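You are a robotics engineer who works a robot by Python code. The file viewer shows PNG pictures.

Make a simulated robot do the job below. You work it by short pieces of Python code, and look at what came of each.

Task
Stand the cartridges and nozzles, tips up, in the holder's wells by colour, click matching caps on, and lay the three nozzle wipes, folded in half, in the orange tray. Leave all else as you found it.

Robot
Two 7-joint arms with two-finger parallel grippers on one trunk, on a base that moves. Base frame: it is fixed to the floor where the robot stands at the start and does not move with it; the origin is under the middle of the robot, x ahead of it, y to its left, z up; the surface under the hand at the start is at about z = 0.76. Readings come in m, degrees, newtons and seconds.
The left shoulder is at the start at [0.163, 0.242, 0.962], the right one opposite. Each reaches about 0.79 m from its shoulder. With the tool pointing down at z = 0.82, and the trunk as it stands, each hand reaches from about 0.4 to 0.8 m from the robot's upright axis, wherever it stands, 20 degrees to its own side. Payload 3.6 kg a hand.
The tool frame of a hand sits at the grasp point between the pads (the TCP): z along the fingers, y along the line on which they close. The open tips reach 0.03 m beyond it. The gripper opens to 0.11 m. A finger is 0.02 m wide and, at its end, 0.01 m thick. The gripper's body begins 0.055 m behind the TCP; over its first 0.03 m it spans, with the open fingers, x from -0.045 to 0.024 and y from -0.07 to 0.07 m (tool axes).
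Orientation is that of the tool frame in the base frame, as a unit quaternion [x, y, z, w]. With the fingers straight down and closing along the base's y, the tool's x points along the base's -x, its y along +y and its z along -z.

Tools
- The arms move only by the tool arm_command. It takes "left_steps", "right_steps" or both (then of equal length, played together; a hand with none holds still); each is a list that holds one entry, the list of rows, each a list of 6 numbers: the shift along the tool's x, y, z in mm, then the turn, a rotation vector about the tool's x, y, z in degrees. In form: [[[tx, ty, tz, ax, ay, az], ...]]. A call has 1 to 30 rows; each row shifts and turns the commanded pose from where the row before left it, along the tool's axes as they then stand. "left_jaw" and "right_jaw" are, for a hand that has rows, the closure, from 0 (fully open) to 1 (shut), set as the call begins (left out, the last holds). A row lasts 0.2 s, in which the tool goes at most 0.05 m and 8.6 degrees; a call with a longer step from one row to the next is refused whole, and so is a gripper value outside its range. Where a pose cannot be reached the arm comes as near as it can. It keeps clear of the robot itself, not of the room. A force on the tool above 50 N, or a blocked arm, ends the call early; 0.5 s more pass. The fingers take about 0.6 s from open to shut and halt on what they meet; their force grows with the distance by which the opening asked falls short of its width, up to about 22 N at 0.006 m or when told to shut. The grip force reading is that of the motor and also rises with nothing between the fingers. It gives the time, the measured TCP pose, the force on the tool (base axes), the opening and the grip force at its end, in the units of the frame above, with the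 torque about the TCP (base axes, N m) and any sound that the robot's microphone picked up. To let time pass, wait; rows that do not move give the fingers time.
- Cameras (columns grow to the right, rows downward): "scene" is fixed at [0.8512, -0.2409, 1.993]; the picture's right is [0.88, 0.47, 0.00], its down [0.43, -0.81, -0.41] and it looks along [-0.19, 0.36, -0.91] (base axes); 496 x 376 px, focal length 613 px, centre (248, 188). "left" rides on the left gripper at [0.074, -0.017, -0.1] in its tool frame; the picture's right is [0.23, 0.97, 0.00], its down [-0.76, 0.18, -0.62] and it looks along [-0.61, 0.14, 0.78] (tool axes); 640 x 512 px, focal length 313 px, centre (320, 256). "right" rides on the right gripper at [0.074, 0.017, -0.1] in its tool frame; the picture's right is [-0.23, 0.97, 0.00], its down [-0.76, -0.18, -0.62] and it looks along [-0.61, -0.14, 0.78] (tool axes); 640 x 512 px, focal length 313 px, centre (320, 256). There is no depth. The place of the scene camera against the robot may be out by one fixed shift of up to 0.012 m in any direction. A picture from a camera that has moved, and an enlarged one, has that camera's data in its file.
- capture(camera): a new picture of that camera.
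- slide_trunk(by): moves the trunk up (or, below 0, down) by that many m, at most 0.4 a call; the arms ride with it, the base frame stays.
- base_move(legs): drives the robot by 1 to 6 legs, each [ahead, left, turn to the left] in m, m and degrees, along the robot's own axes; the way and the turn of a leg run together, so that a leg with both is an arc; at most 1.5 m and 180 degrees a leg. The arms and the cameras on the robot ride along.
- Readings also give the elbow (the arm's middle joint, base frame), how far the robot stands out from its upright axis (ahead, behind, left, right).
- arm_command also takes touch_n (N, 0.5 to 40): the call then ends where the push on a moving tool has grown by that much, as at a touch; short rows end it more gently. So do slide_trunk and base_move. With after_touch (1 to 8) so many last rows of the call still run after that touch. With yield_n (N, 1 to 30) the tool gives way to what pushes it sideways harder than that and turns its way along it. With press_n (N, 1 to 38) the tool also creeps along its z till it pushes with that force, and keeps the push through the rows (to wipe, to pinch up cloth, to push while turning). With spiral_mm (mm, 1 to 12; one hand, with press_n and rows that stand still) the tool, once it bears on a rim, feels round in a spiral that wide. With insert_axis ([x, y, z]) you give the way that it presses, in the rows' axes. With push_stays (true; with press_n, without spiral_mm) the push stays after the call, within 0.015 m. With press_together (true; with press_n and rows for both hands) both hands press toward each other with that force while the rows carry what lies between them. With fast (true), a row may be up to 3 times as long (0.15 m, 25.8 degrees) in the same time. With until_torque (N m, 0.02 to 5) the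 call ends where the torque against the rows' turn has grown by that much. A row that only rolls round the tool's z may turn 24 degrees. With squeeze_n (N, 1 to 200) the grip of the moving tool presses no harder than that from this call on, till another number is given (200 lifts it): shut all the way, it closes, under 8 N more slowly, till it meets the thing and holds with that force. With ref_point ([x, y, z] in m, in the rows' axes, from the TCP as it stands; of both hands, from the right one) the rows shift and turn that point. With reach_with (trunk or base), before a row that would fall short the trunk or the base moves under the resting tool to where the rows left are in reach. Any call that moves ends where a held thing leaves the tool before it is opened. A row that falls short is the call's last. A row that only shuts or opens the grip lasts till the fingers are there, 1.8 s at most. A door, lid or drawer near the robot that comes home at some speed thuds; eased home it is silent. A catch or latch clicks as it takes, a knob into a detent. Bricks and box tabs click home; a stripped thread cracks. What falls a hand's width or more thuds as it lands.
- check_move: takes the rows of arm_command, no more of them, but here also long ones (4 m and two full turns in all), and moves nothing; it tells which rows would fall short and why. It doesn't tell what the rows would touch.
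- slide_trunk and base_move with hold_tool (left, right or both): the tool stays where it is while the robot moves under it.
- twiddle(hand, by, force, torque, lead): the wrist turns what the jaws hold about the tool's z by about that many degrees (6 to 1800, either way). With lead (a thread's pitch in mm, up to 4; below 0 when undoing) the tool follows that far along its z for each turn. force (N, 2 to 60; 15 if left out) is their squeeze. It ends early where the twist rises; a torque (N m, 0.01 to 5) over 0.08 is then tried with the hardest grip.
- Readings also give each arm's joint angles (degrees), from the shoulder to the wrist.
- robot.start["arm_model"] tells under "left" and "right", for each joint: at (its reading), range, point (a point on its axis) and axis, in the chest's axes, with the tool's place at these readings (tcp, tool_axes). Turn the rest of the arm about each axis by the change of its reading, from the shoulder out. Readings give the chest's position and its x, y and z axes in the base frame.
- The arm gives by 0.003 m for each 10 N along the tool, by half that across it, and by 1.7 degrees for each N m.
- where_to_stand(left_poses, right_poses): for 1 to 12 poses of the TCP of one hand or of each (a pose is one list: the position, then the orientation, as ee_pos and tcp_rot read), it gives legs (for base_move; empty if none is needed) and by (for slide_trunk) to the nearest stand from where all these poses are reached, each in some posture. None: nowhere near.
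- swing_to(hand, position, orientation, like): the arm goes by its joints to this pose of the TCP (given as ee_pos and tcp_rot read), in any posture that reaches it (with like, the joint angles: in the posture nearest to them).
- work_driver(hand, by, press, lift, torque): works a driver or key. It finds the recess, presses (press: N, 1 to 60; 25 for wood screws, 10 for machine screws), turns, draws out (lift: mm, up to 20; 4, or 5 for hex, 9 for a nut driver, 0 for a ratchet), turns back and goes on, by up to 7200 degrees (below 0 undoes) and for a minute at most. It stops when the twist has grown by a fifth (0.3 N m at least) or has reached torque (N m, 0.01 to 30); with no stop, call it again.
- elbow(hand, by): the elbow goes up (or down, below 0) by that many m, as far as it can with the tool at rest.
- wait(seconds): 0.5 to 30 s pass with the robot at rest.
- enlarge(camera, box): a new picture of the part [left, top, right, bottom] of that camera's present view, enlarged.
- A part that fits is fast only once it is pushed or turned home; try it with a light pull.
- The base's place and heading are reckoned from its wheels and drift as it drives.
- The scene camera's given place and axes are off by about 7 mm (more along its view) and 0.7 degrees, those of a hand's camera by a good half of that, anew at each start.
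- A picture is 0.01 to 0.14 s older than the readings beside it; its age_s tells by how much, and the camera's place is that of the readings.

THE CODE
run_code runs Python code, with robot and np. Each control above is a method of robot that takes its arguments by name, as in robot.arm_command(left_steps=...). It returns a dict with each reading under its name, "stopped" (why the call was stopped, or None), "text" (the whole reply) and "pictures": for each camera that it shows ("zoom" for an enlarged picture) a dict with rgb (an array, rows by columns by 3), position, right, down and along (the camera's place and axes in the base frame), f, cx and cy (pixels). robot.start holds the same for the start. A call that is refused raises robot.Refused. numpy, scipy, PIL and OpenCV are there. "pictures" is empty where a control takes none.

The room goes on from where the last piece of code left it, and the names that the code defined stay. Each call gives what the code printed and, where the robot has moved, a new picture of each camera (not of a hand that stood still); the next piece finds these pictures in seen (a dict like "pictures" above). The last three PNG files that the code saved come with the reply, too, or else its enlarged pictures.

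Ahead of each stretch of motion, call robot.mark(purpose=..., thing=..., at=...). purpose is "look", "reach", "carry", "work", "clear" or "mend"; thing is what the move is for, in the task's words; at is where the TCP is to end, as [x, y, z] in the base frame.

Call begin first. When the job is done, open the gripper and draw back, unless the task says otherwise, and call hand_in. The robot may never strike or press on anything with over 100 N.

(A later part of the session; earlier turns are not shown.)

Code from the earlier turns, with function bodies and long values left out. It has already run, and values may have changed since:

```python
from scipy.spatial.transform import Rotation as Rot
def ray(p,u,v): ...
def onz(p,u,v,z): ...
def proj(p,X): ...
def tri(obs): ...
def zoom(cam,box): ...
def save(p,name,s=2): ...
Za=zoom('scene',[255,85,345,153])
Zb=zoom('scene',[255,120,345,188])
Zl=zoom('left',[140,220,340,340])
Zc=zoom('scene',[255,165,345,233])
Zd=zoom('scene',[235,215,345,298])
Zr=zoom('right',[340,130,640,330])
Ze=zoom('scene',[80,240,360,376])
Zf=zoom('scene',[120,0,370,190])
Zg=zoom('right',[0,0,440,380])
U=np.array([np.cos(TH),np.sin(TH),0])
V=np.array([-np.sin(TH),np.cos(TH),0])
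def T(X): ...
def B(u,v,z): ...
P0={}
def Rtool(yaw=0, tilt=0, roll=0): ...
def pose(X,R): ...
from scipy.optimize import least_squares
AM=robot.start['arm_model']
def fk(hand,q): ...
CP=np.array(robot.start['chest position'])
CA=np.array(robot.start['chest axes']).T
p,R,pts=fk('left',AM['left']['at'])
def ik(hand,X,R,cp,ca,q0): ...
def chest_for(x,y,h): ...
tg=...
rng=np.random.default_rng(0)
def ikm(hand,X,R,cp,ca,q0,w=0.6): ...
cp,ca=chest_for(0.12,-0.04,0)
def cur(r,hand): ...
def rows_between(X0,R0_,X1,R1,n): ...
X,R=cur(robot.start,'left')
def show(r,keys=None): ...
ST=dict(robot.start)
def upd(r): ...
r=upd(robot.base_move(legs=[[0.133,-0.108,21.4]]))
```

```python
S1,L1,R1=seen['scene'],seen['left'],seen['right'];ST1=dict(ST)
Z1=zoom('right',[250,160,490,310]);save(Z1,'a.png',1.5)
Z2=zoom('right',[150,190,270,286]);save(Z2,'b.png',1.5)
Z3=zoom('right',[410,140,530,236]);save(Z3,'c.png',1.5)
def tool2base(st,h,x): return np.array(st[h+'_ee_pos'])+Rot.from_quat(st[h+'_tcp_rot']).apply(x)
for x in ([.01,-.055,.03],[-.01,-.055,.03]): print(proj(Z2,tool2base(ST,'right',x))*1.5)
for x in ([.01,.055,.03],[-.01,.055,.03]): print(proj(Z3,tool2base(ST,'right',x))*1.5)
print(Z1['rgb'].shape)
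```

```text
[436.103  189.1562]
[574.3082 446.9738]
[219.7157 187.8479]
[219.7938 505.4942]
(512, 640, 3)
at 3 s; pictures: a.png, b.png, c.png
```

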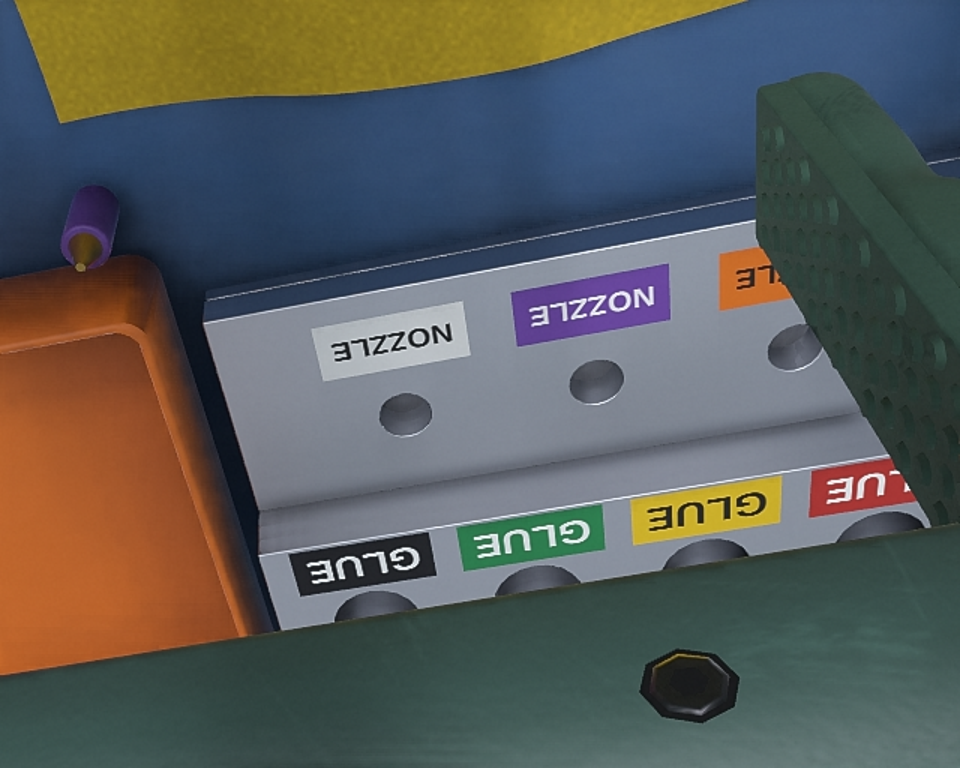

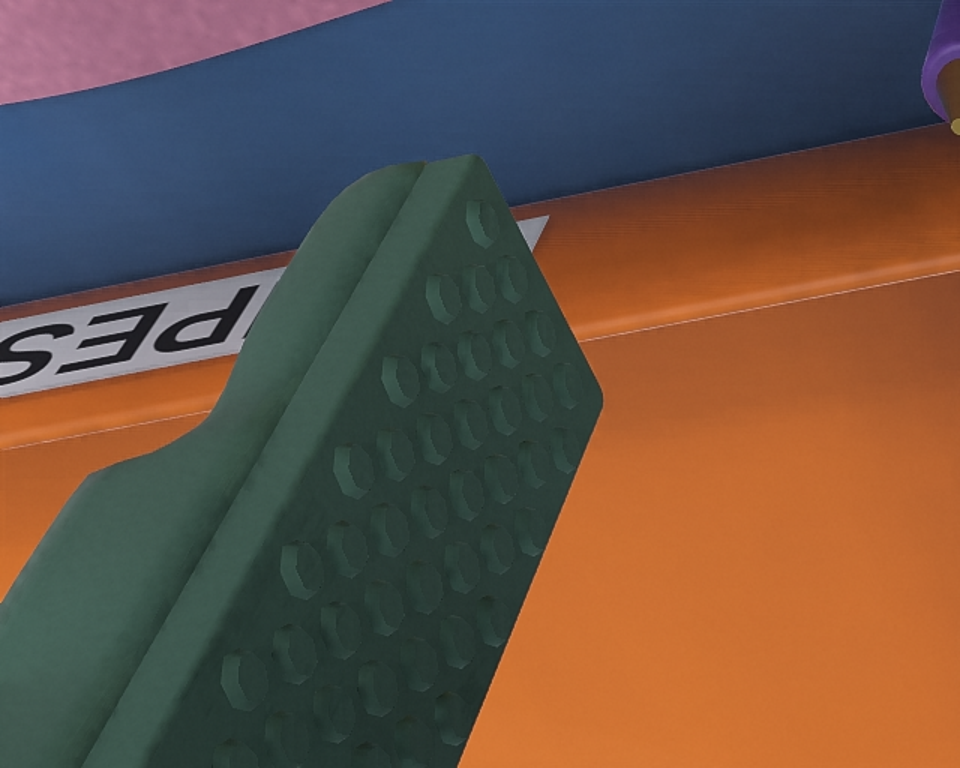

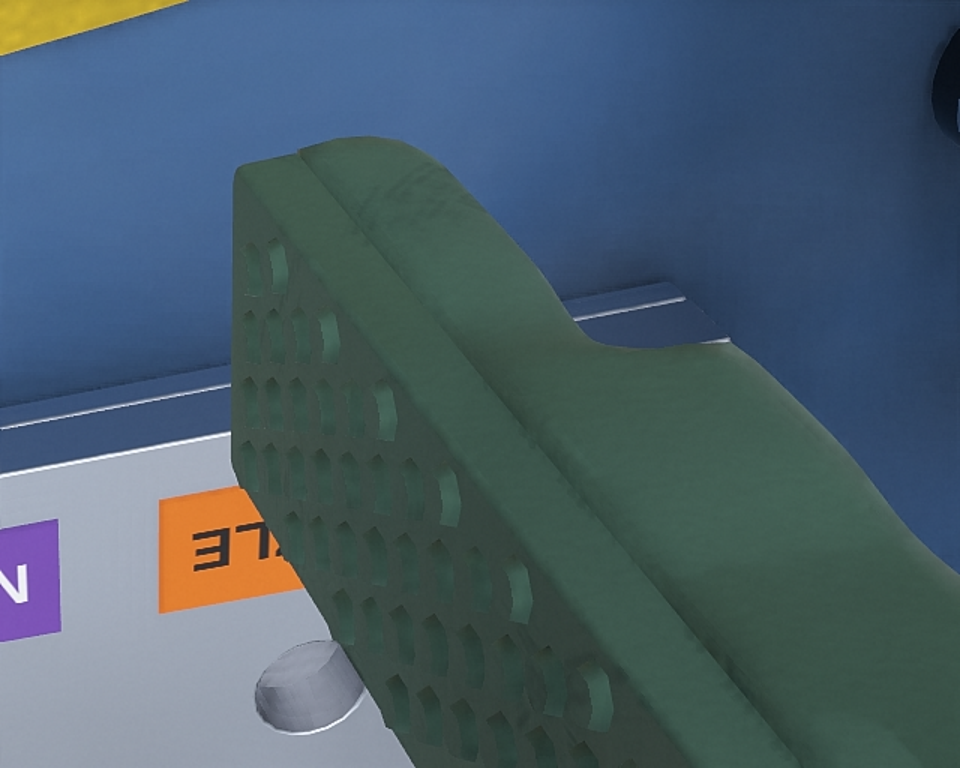

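```python
VIEWS={}  # name -> dict(cam, st, epoch)
OBS=[]    # (view, pic, u, v, feat, sigma_px_of_pic)
FING=[]   # (hand, pic, st, u, v, sx, sy)
def view(name,cam,st,epoch=1): VIEWS[name]=dict(cam=cam,st=dict(st) if st else None,epoch=epoch)
def add(vn,pic,s,d,sig=0.35):
    base_f=613.3 if VIEWS[vn]['cam']=='scene' else 312.7
    meta={k:v for k,v in pic.items() if k!='rgb'}
    for k,(u,v) in d.items(): OBS.append((vn,meta,u/s,v/s,k,sig*pic['f']/base_f))
view('S','scene',None);view('L0','left',robot.start,0);view('R0','right',robot.start,0);view('R1','right',ST1);view('L1','left',ST1)
def lab(n,c): return {n+k:p for k,p in zip(('n+','f+','f-','n-'),c) if p is not None}
add('S',Za,2,dict(nW=(368,136),nO=(333,501),cR=(171,71),kY=(604,180),kG=(520,387),cG=(923,122),cY=(906,437),w1=(56,62)),.2)
add('S',Zb,2,dict(kK=(335,371),cK=(120,201),kR=(586,422)),.2)
add('S',Zc,2,{'low+':(201,87),'hn+':(564,78),'hf+':(872,108),'wO':(397,338),'wP':(371,602),'wR':(734,235),'wY':(716,475),
  **lab('lP',[(199,482),(292,490),(272,694),(178,685)]),**lab('lO',[(226,222),(318,231),(299,428),(206,418)]),
  **lab('lR',[(565,119),(657,127),(642,325),(549,316)]),**lab('lY',[(545,355),(638,364),(622,567),(527,558)])},.2)
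add('S',Zd,2,{'nP':(99,516),'wW':(463,265),'wG':(751,141),'wK':(736,351),'low-':(254,455),'hn-':(569,463),'hf-':(839,491),**lab('lW',[(318,164),(397,171),(380,345),(302,338)]),
  **lab('lG',[(610,41),(688,48),(673,219),(595,212)]),**lab('lK',[(591,247),(670,254),(656,432),(576,424)])},.2)
add('S',Ze,2,dict(y1=(597,65),y2=(546,397),y3=(143,343),p1=(550,437),p2=(142,382)),.4)
add('S',Zf,2,dict(w2=(505,681),w3=(88,628)),.4)
add('L0',Zl,1.5,dict(nW=(734,386),nO=(448,417),cR=(568,456),kY=(788,455),kK=(320,402),w1=(810,116)))
add('R0',Zr,1.5,{'low+':(886,274),'hn+':(943,453),'hf+':(947,558),'nP':(196,539),'wO':(738,429),'y1':(763,158),'y2':(149,444),'p1':(102,483),'w2':(845,103)},.5)
add('R0',Zg,1.5,dict(p2=(506,164),y3=(539,119)),.7)
add('R1',Z1,1.5,{'nP':(81,266),'wW':(405,414),'wP':(597,382),'low-':(204,323),'y2':(60,123),'hn-':(259,556),
 **lab('lW',[(463,301),(470,356),(324,381),(311,328)]),**lab('lP',[(668,264),(670,320),(518,346),(511,292)]),
 **lab('lK',[(430,533),(436,574),(301,596),(289,555)]),**lab('lG',[(603,505),(605,548),(465,571),(457,528)]),**lab('lY',[(781,476),(781,521),(634,545),(631,500)])})
add('R1',R1,1,dict(y1=(479,130),w2=(506,118),p1=(245,178),cK=(607,189),kK=(547,189)),.9)
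def addf(h,pic,st,s,lst):
    meta={k:v for k,v in pic.items() if k!='rgb'}
    for (u,v,sx,sy) in lst: FING.append((h,meta,dict(st),u/s,v/s,sx,sy))
addf('right',Z2,ST1,1.5,[(477,152,1,-1),(605,402,-1,-1)]);addf('right',Z3,ST1,1.5,[(235,166,1,1),(232,465,-1,1)])
Z4=zoom('left',[130,140,250,236]);save(Z4,'a.png',1.5)
Z5=zoom('left',[380,195,500,291]);save(Z5,'b.png',1.5)
Z6=zoom('left',[140,200,280,312]);save(Z6,'c.png',1.5)
```

```text
at 3 s; pictures: a.png, b.png, c.png
```

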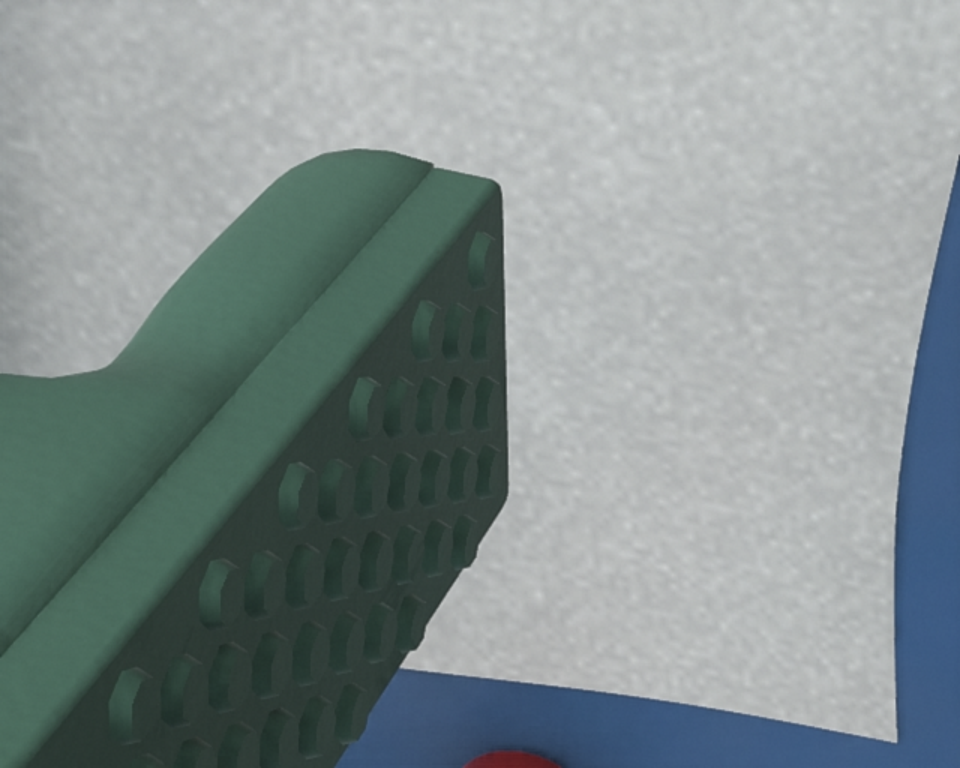

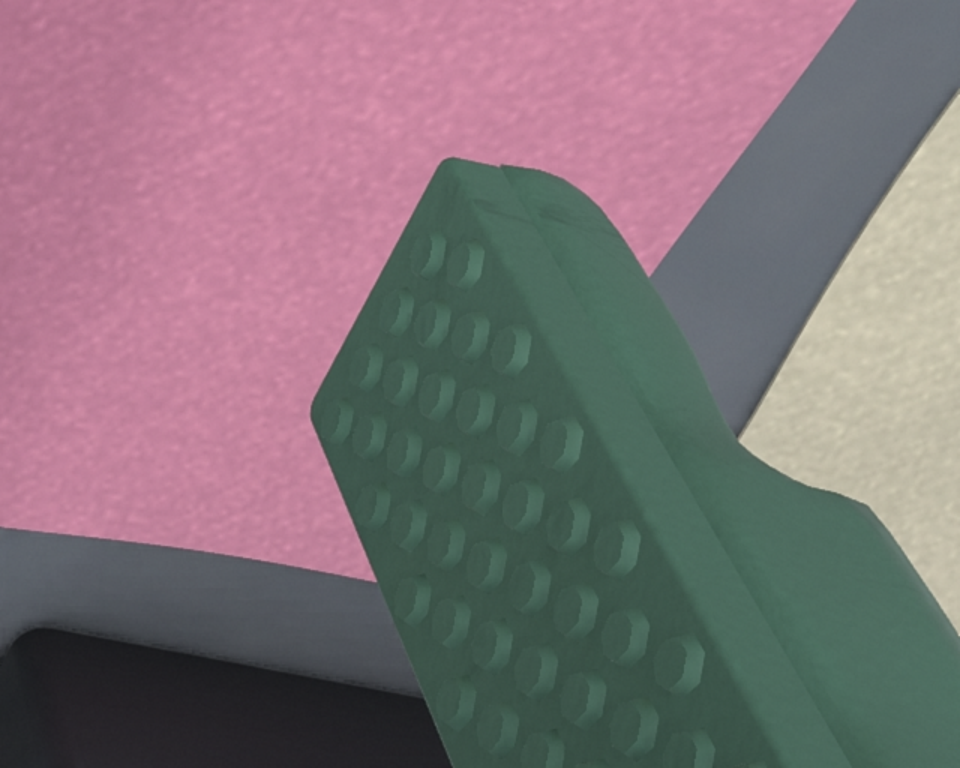

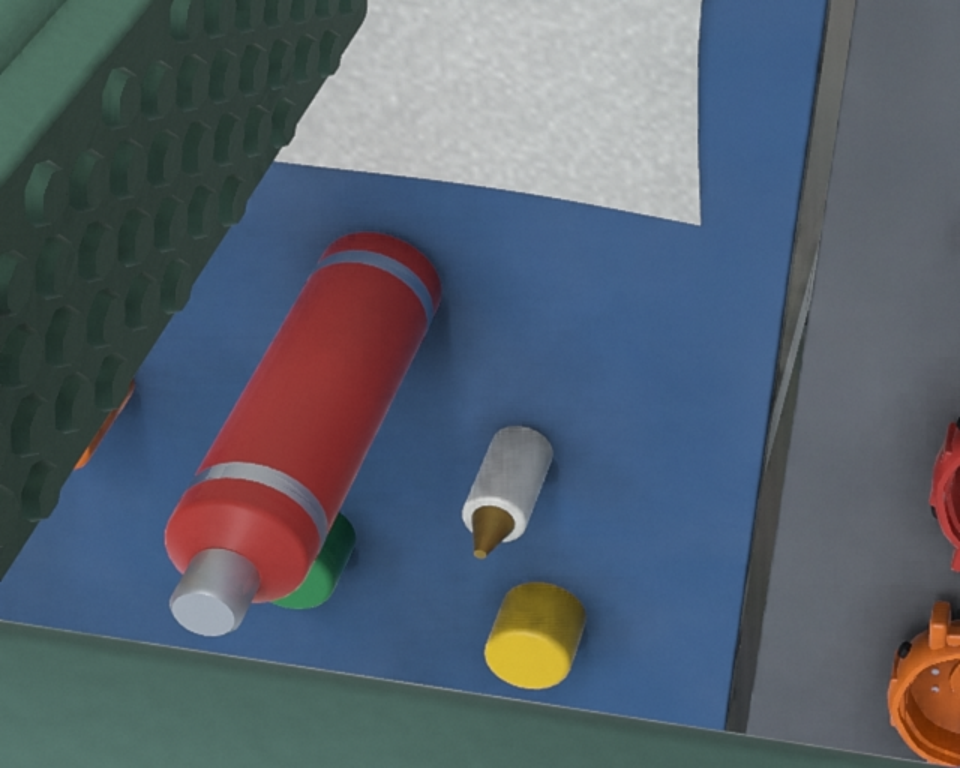

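```python
addf('left',Z4,ST1,1.5,[(501,182,1,-1),(509,496,-1,-1)]);addf('left',Z5,ST1,1.5,[(448,156,1,1),(309,412,-1,1)])
add('L1',Z6,1.5,dict(cR=(207,613),nW=(481,554),kY=(527,659),w1=(701,225)))
def axes(p): return np.array([p['right'],p['down'],p['along']]).T
def ortho(M):
    u,s,vt=np.linalg.svd(M);return u@vt
def corr(p,mount,err=None,tcp=None,base=None):
    A=ortho(axes(p));pos=np.array(p['position'])+A@mount[:3];A=A@Rot.from_rotvec(mount[3:]).as_matrix()
    if err is not None:
        Rm=Rot.from_rotvec(err[3:]).as_matrix();pos=tcp+Rm@(pos-tcp)+err[:3];A=Rm@A
    if base is not None:
        Rm=Rot.from_rotvec([0,0,base[2]]).as_matrix();pos=Rm@pos+[base[0],base[1],0];A=Rm@A
    q=dict(p);q.update(position=pos,right=A[:,0],down=A[:,1],along=A[:,2]);return q
GROUPS=[lambda k:k in('w1','w2','w3','y1','y2','y3','p1','p2'),lambda k:k in('wO','wP','wW','low+','low-') or k[:2] in('lO','lP','lW'),
        lambda k:k in('wR','wY','wG','wK','hn+','hn-','hf+','hf-') or k[:2] in('lR','lY','lG','lK'),lambda k:k in('cR','cK','cG','cY'),lambda k:k in('nW','nO','nP'),lambda k:k in('kR','kK','kG','kY')]
G0=[.752,.772,.792,.853,.788,.770]
FE={};CAL={}
def BA(verbose=True):
    feats=sorted({o[4] for o in OBS});vs=[v for v in VIEWS if VIEWS[v]['cam']!='scene'];eps=sorted({VIEWS[v]['epoch'] for v in vs}-{1})
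    grp={k:next((i for i,g in enumerate(GROUPS) if g(k)),None) for k in feats}
    for k in feats:
        if k not in FE:
            o=[o for o in OBS if o[4]==k][0];FE[k]=onz(o[1],o[2],o[3],G0[grp[k]] if grp[k] is not None else .78)
    idx={};n=0
    for k,m in [('scene',6),('left',6),('right',6),('G',6),('fw',2),('armleft',6),('armright',6)]+[('ep%d'%e,3) for e in eps]+[('v'+v,6) for v in vs]+[('f'+k,2 if grp[k] is not None else 3) for k in feats]:
        idx[k]=slice(n,n+m);n+=m
    x0=np.zeros(n);x0[idx['G']]=G0
    for k in feats: x0[idx['f'+k]]=FE[k][:2] if grp[k] is not None else FE[k]
    for k in idx:
        if k in CAL: x0[idx[k]]=CAL[k]
    def P(x,k): return np.r_[x[idx['f'+k]],x[idx['G']][grp[k]]] if grp[k] is not None else x[idx['f'+k]]
    byv={}
    for o in OBS: byv.setdefault((o[0],id(o[1])),[]).append(o)
    def f(x,det=False):
        res=[];D=[]
        for (vn,_),os_ in byv.items():
            W=VIEWS[vn];p=os_[0][1]
            if W['cam']=='scene': q=corr(p,x[idx['scene']])
            else: q=corr(p,x[idx[W['cam']]],x[idx['v'+vn]]+x[idx['arm'+W['cam']]],np.array(W['st'][W['cam']+'_ee_pos']),x[idx['ep%d'%W['epoch']]] if W['epoch']!=1 else None)
            for o in os_:
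                e=(proj(q,P(x,o[4]))-[o[2],o[3]])/o[5];res.append(e);D.append((vn,o[4],e))
        for h,p,st,u,v,sx,sy in FING:
            q=corr(p,x[idx[h]]);fw=x[idx['fw']]
            e=(proj(q,tool2base(st,h,[sx*(.01+fw[0]),sy*(st[h+'_width']/2+fw[1]),.03]))-[u,v])/(0.5*p['f']/312.7);res.append(e);D.append((h,'fing',e))
        d=np.radians
        res.append(x[idx['scene']]/np.r_[.012,.012,.015,[d(.8)]*3])
        for h in('left','right'):
            res.append(x[idx[h]]/np.r_[[.003]*3,[d(.4)]*3]);res.append(x[idx['arm'+h]]/np.r_[[.002]*3,[d(.2)]*3])
        res.append(x[idx['fw']]/.0005)
        for e in eps: res.append(x[idx['ep%d'%e]]/[.006,.006,d(.8)])
        for v in vs: res.append(x[idx['v'+v]]/(np.r_[[.001]*3,[d(.15)]*3]*VIEWS[v].get('sc',1)))
        return D if det else np.concatenate(res)
    s=least_squares(f,x0,x_scale=.001,loss='soft_l1',f_scale=2,max_nfev=25);x=s.x
    for k in idx: CAL[k]=x[idx[k]].copy()
    for k in feats: FE[k]=P(x,k)
    if verbose:
        print('cost',s.cost,'G',CAL['G'])
        for k in ['scene','left','right','armleft','armright']+['v'+v for v in vs][-4:]: print(k,np.round(CAL[k][:3]*1000,1),np.round(np.degrees(CAL[k][3:]),2))
        print([(a,b,np.round(e,1).tolist()) for a,b,e in f(x,True) if np.abs(e).max()>2.5])
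VIEWS['L0']['sc']=1.5;VIEWS['R0']['sc']=1.5
import time;t=time.time();BA();print(time.time()-t,CAL['ep0'],CAL['fw'])
KEY=['cR','cK','cG','cY','nW','nO','nP','kR','kK','kG','kY','wR','wY','wG','wK','wO','wP','wW']
for k in KEY: print(k,T(FE[k]))
```

```text
cost 21.815559669334274 G [0.7589 0.7763 0.7969 0.8545 0.7916 0.772 ]
scene [ 3.1 -9.8  8.4] [-0.25 -0.41  0.32]
left [ 0.9 -1.   5. ] [-0.06 -0.19 -0.08]
right [-2.2  3.1 -2.5] [ 0.17  0.25 -0.2 ]
armleft [0.  0.4 0.1] [-0.03 -0.   -0.03]
armright [ 0.1 -0.7 -0.1] [0.07 0.08 0.02]
vL0 [-0.2  0.4  0.1] [-0.09 -0.02 -0.05]
vR0 [ 0.2 -0.4 -0.4] [0.02 0.04 0.06]
vR1 [-0.1 -0.   0.2] [ 0.03  0.03 -0.01]
vL1 [ 0.1 -0.1 -0. ] [0.02 0.   0.01]
[]
9.59010362625122 [-0.0008  0.0002  0.0061] [-0.0004  0.0001]
cR [0.662  0.2117 0.8545]
cK [0.6635 0.0957 0.8545]
cG [0.81   0.2162 0.8545]
cY [0.8106 0.1449 0.8545]
nW [0.7016 0.2412 0.7916]
nO [0.7021 0.1544 0.7916]
nP [ 0.6527 -0.1791  0.7916]
kR [0.7589 0.1007 0.772 ]
kK [0.7078 0.1067 0.772 ]
kG [0.7381 0.1965 0.772 ]
kY [0.7518 0.248  0.772 ]
wR [0.7912 0.0246 0.7969]
wY [ 0.791  -0.0257  0.7969]
wG [ 0.7909 -0.076   0.7969]
wK [ 0.7909 -0.1264  0.7969]
wO [0.7287 0.0051 0.7763]
wP [ 0.7285 -0.0506  0.7763]
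wW [ 0.7283 -0.1061  0.7763]
at 3 s; pictures: none, as the robot has not moved
```

```python
from scipy.interpolate import CubicSpline, PchipInterpolator
CMD={h:cur(ST,h) for h in('left','right')}
def tcp_of(tip,R): return np.array(tip)-R.apply([0,0,.03])
def tip_of(h,st=None):
    X,R=cur(st or ST,h);return X+R.apply([0,0,.03])
def jaw(w): return float(np.clip(1-w/.11,0,1))
def smooth_path(pts,rad=0.03):
    pts=[np.array(p,float) for p in pts];out=[pts[0]]
    for i in range(1,len(pts)-1):
        a,b,c=pts[i-1],pts[i],pts[i+1];la=np.linalg.norm(b-a);lc=np.linalg.norm(c-b)
        ra=min(rad,la*(.5 if i>1 else .7));rc=min(rad,lc*(.5 if i<len(pts)-2 else .7))
        p0=b+(a-b)*ra/max(la,1e-9);p2=b+(c-b)*rc/max(lc,1e-9)
        for t in np.linspace(0,1,12): out.append((1-t)**2*p0+2*t*(1-t)*b+t*t*p2)
    out.append(pts[-1]);out=np.array(out)
    s=np.r_[0,np.cumsum(np.linalg.norm(np.diff(out,axis=0),axis=1))];return out,s
def plan(h,tips,R1=None,step=0.028,n=None,rad=0.03,ease=True,rot=(0,1)):
    X0,Ra=CMD[h];R1=Ra if R1 is None else R1
    out,s=smooth_path([X0+Ra.apply([0,0,.03])]+list(tips),rad);rv=(Ra.inv()*R1).as_rotvec()
    if n is None: n=int(max(2,np.ceil(s[-1]/step)+1,np.ceil(np.degrees(np.linalg.norm(rv))/5.5/(rot[1]-rot[0]))+1))
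    t=np.arange(1,n+1)/n
    e=0.35*t+0.65*(3*t*t-2*t**3) if ease else t
    P=[]
    for ei in e:
        tip=np.array([np.interp(ei*s[-1],s,out[:,k]) for k in range(3)])
        R=Ra*Rot.from_rotvec(rv*np.clip((ei-rot[0])/(rot[1]-rot[0]),0,1));P.append((tcp_of(tip,R),R))
    return P
def torows(h,P):
    X,R=CMD[h];rows=[]
    for X1,R1 in P:
        rows.append([float(x) for x in np.r_[R.inv().apply(X1-X)*1000,np.degrees((R.inv()*R1).as_rotvec())]]);X,R=X1,R1
    return rows
def run(plans,jaws={},quiet=False,**kw):
    a={h+'_steps':[torows(h,P)] for h,P in plans.items()}
    a.update({h+'_jaw':j for h,j in jaws.items()})
    r=upd(robot.arm_command(**a,**kw))
    for h,P in plans.items():
        X,R=cur(r,h);e=X-P[-1][0];er=np.degrees((R*P[-1][1].inv()).as_rotvec())
        CMD[h]=P[-1] if (r['stopped'] is None and np.linalg.norm(e)<.003 and 'press_n' not in kw) else (X,R)
        if not quiet: print(h,'t',r['time_s'],'tip',T(tip_of(h)),'err',np.round(T(e)*1000,1),np.round(T(er),1),'w',r[h+'_width'],'g',r[h+'_grip_force'],'F',np.round(T(r[h+'_contact_force']),1),'q',np.round(r[h+'_joint angles']).astype(int).tolist())
    ex=[l for l in r['text'].split('\n') if not any(l.startswith(k) for k in ('left_','right_','time_s','trunk travel','robot x','stands out','chest','at '))]
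    if r['stopped'] or ex: print('   stopped:',r['stopped'],ex)
    return r
def check(plans):
    print(robot.check_move(**{h+'_steps':[torows(h,P)] for h,P in plans.items()})['text'].split('\nat ')[0])
def hold(h,n=1): return [CMD[h]]*n
def mark(p,thing,X): robot.mark(purpose=p,thing=thing,at=[round(float(x),4) for x in X])
RT=Rtool(0,12)
def at(k,z,du=0,dv=0): return np.r_[FE[k][:2],z]+du*U+dv*V
def ccam(p,h,st=None):
    if h=='scene': return corr(p,CAL['scene'])
    return corr(p,CAL[h],CAL['arm'+h],np.array((st or ST)[h+'_ee_pos']))
def zoom_at(cam,X,half=55,name=None,s=1.5):
    p=robot.capture(camera=cam)['pictures'][cam];c=proj(ccam(p,cam),X);H,W=p['rgb'].shape[:2]
    hw=half;hh=half*H/W
    l=int(np.clip(round(c[0]-hw),0,W-2*hw));t=int(np.clip(round(c[1]-hh),0,H-2*hh))
    z=zoom(cam,[l,t,int(l+2*hw),int(round(t+2*hh))])
    if name: save(z,name,s)
    return z
P=plan('right',[at('nP',.86,-.005),at('nP',.808)],RT)
check({'right':P})
mark('reach','purple nozzle',tcp_of(at('nP',.772),RT))
r=run({'right':P},{'right':jaw(.030)})
Z7=zoom_at('right',at('nP',.79),90,'a.png');ST2=dict(ST)
Z8=zoom_at('scene',at('nP',.80),42,'b.png',2)
print(proj(ccam(Z7,'right'),FE['nP'])*1.5)
```

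```text
every row is in reach
right t 5.6 tip [ 0.6522 -0.1794  0.8079] err [-0.4 -0.4 -0. ] [ 0.1  0.1 -0. ] w 0.0302 g 0.0 F [0.2 0.  0.4] q [131, 24, -98, 111, -118, 100, -123]
   stopped: None ["right joints allow a turn about the tool's z of: [320.0, -50.0]"]
[482.4732 392.5811]
at 6 s; pictures: scene, right, a.png, b.png
```

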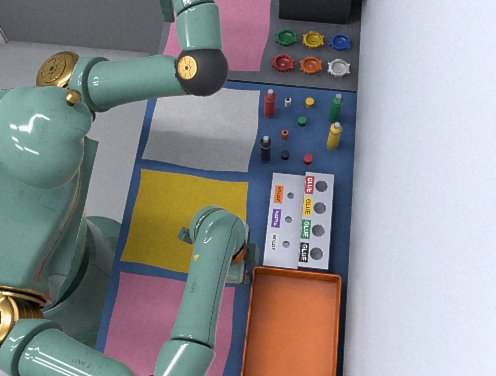

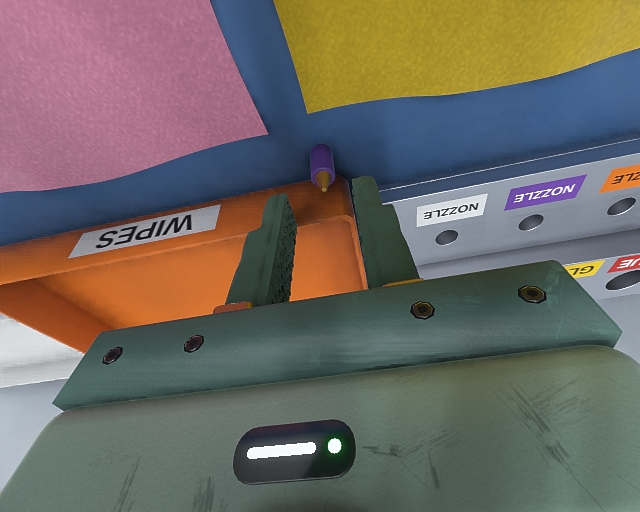

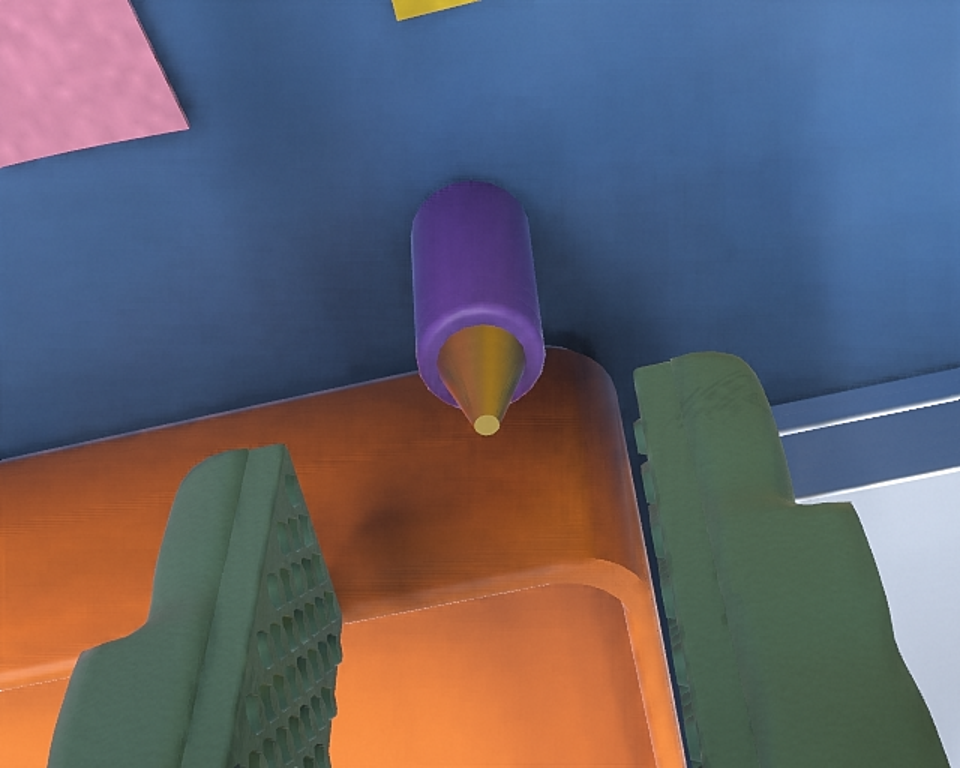

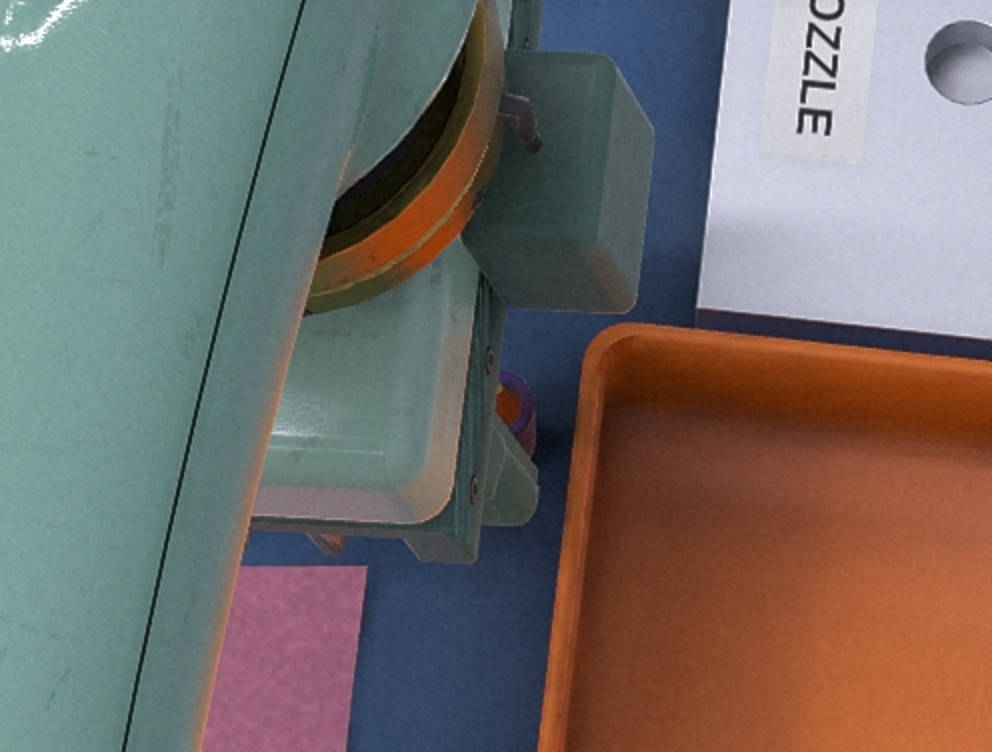

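```python
view('R2','right',ST2)
add('R2',Z7,1.5,dict(nP=(486,425),p1=(189,128),y2=(398,21)))
addf('right',Z7,ST2,1.5,[(286,444,1,-1),(634,368,1,1)])
Z9=zoom('right',[400,130,640,322]);save(Z9,'a.png',1.5)
```

```text
at 6 s; pictures: a.png
```

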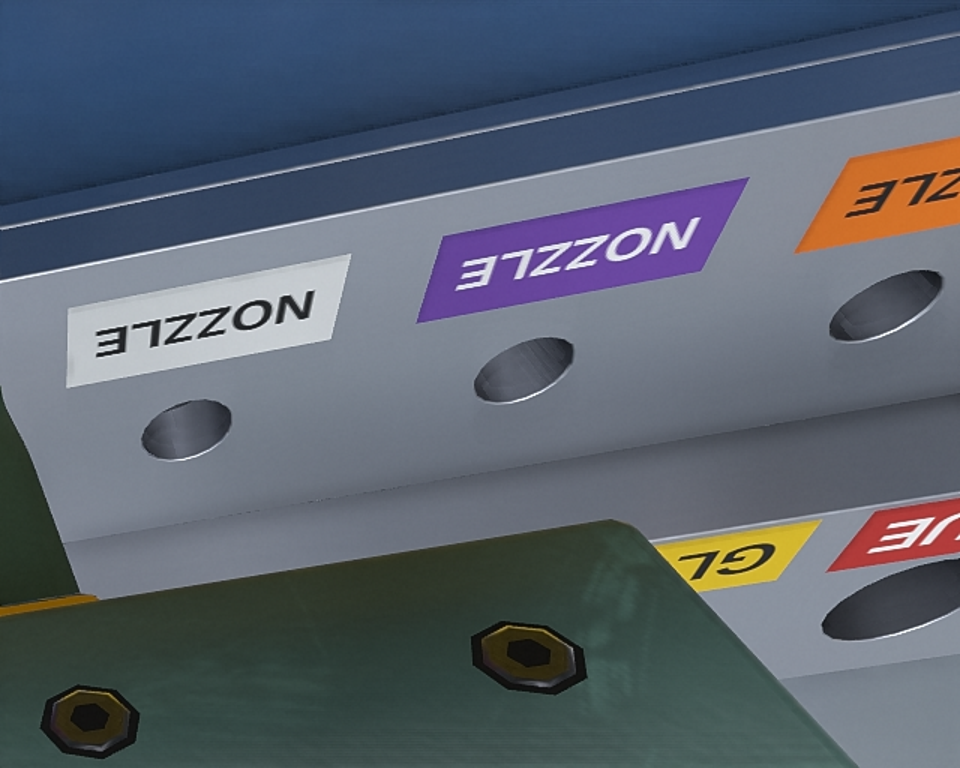

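```python
add('R2',Z9,1.5,{'wW':(186.5,430),'wP':(524,370.5),'wO':(886,306),**lab('lW',[(351,254),(331,339),(66,388),(67,309)]),**lab('lP',[(750,177),(702,270),(416,323),(443,237)]),
 'lOn-':(849,158),'lOf-':(794,254),'lYn+':(822,519),'lYf+':(776,581),'lRf-':(827,572)})
BA()
for k in KEY: print(k,T(FE[k]))
def vcam(p,vn):
    W=VIEWS[vn];h=W['cam'];return corr(p,CAL[h],CAL['arm'+h]+CAL['v'+vn],np.array(W['st'][h+'_ee_pos']))
print('tip true',T(tip_of('right')+CAL['armright'][:3]+CAL['vR2'][:3]))
print('tray rim',tri([(vcam(Z7,'R2'),615/1.5,578/1.5),(ccam(Z8,'scene'),606/2,342/2)]))
```

```text
cost 29.02319043373545 G [0.7623 0.7799 0.8006 0.8575 0.7951 0.7757]
scene [  1.6 -11.6  11.2] [-0.27 -0.37  0.23]
left [ 1.1 -1.   3.6] [-0.14 -0.26 -0.1 ]
right [-2.1  2.8 -4.1] [-0.04  0.21 -0.19]
armleft [ 0.4 -0.1  0.3] [-0.04 -0.04 -0.04]
armright [-0.3 -0.3 -0.3] [0.06 0.01 0.05]
vR0 [ 0.3 -0.3 -0.1] [0.1  0.06 0.06]
vR1 [0.3 0.1 0.8] [0.04 0.01 0.01]
vL1 [ 0.2 -0.1  0. ] [ 0.01 -0.01  0.  ]
vR2 [-0.5  0.  -0.9] [-0.05 -0.04 -0.01]
[]
cR [0.6611 0.2108 0.8575]
cK [0.6626 0.0953 0.8575]
cG [0.8084 0.2156 0.8575]
cY [0.8091 0.1445 0.8575]
nW [0.7005 0.2401 0.7951]
nO [0.7012 0.1537 0.7951]
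nP [ 0.6523 -0.1783  0.7951]
kR [0.7578 0.1003 0.7757]
kK [0.7068 0.1062 0.7757]
kG [0.737  0.1956 0.7757]
kY [0.7505 0.2468 0.7757]
wR [0.7899 0.0245 0.8006]
wY [ 0.7899 -0.0256  0.8006]
wG [ 0.7898 -0.0756  0.8006]
wK [ 0.7899 -0.1258  0.8006]
wO [0.7277 0.0048 0.7799]
wP [ 0.7276 -0.0504  0.7799]
wW [ 0.7274 -0.1057  0.7799]
tip true [ 0.6514 -0.1793  0.8068]
tray rim (array([0.6861, 0.0865, 0.8006]), [array([-1.9, -0.4]), array([ 0.4, -0.8])])
at 6 s; pictures: none, as the robot has not moved
```

```python
def zon(p,u,v,xy):
    o,d=ray(p,u,v);t=((np.array(xy[:2])-o[:2])@d[:2])/(d[:2]@d[:2]);return (o+t*d)[2]
c=vcam(Z7,'R2');print('body top',zon(c,480/1.5,360/1.5,FE['nP']),'bottom',zon(c,470/1.5,181/1.5,FE['nP']-.0063*U))
g=at('nP',.7765,.0005)
mark('reach','purple nozzle',tcp_of(g,RT))
r=run({'right':plan('right',[g],n=4)})
r=run({'right':hold('right')},{'right':1},squeeze_n=12)
Z10=zoom_at('right',at('nP',.78),60,'a.png');ST3=dict(ST)
```

```text
body top 0.7848020658905259 bottom 0.7619934164510902
right t 6.6 tip [ 0.6522 -0.1787  0.7773] err [-0.6 -0.3  0.8] [-0.  -0.  -0.2] w 0.0302 g 0.0 F [0.2 0.  0.2] q [128, 23, -100, 112, -121, 98, -120]
   stopped: None ["right joints allow a turn about the tool's z of: [320.0, -60.0]"]
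right t 7.8 tip [ 0.6523 -0.1787  0.7768] err [-0.4 -0.4  0.4] [ 0.   0.2 -0.2] w 0.012 g 12.0 F [ 0.1 -0.   0.5] q [128, 23, -100, 112, -121, 98, -120]
   stopped: None ["right joints allow a turn about the tool's z of: [320.0, -60.0]"]
at 8 s; pictures: scene, right, a.png
```

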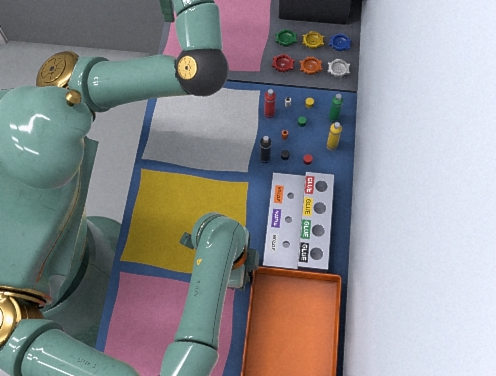

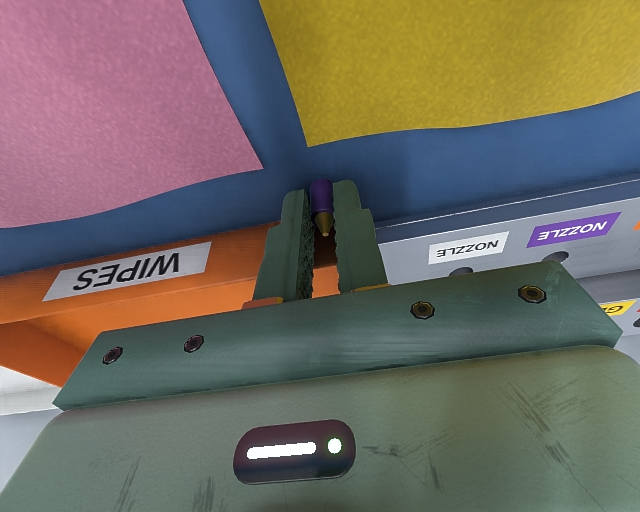

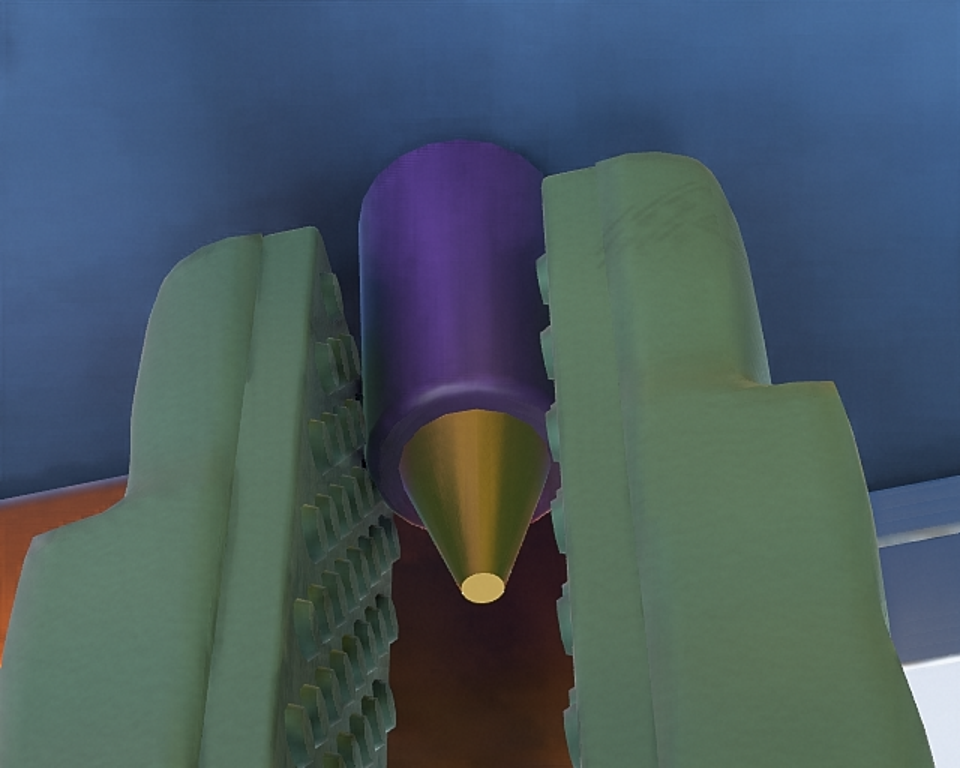

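```python
c=ccam(Z10,'right');o,d=ray(c,483/1.5,588/1.5)
X,R=cur(ST,'right');Xa=X+CAL['armright'][:3];n=R.apply([0,1,0]);t=((Xa-o)@n)/(d@n);print('nozzle tip via mid-plane',T(o+t*d),' via z',T(onz(c,483/1.5,588/1.5,.795)))
mark('carry','purple nozzle',tcp_of(at('wP',.785),RT))
P=plan('right',[at('nP',.826,-.004),at('wP',.826),at('wP',.800,.0005)],rad=.025,step=.022)
r=run({'right':P})
Z11=zoom_at('right',at('wP',.785),80,'a.png');ST4=dict(ST)
Z12=zoom_at('scene',at('wP',.80),42,'b.png',2)
```

```text
nozzle tip via mid-plane [ 0.6496 -0.1789  0.7996]  via z [ 0.6544 -0.1796  0.795 ]
right t 10.4 tip [ 0.7278 -0.0507  0.8007] err [-0.4 -0.2  0.7] [ 0.1 -0.2 -0.1] w 0.012 g 11.9 F [0.2 0.  0.1] q [127, -3, -99, 72, -116, 99, -135]
   stopped: None ["right joints allow a turn about the tool's z of: [330.0, -40.0]"]
at 10 s; pictures: scene, right, a.png, b.png
```

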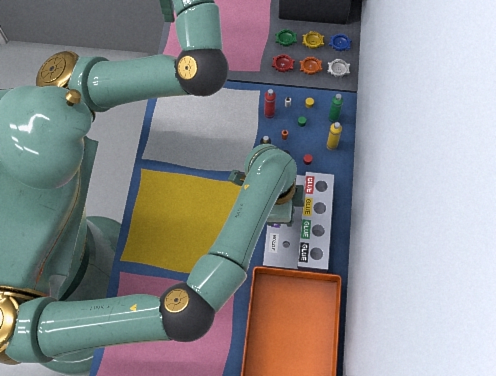

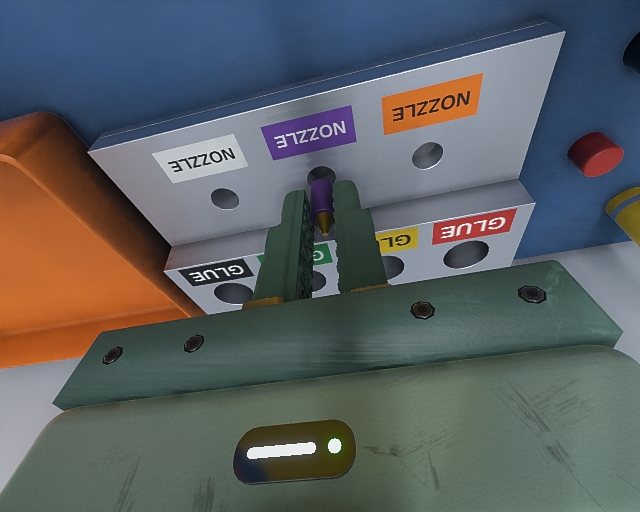

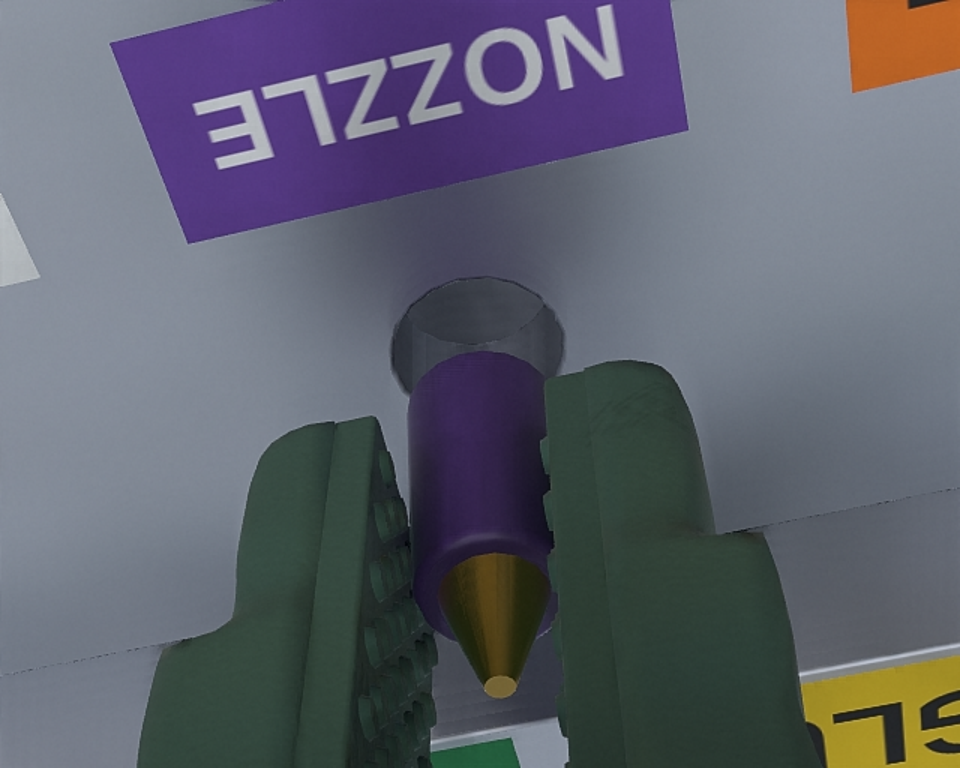

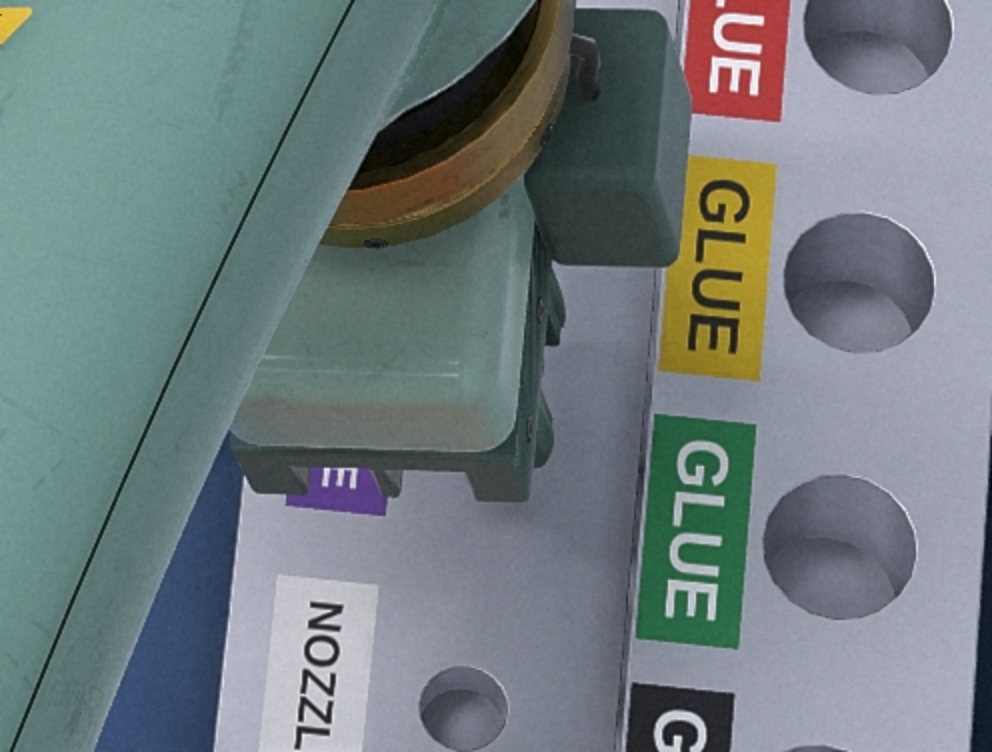

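```python
view('R4','right',ST4)
add('R4',Z11,1.5,{'lPn-':(110,43),'lPf-':(188,243),'lPf+':(689,129),'lOf-':(853,93),'lWf+':(40,277)})
Z13=zoom('right',[370,10,640,290]);save(Z13,'a.png',1.5)
Z14=zoom('right',[70,110,300,310]);save(Z14,'b.png',1.5)
```

```text
at 10 s; pictures: a.png, b.png
```

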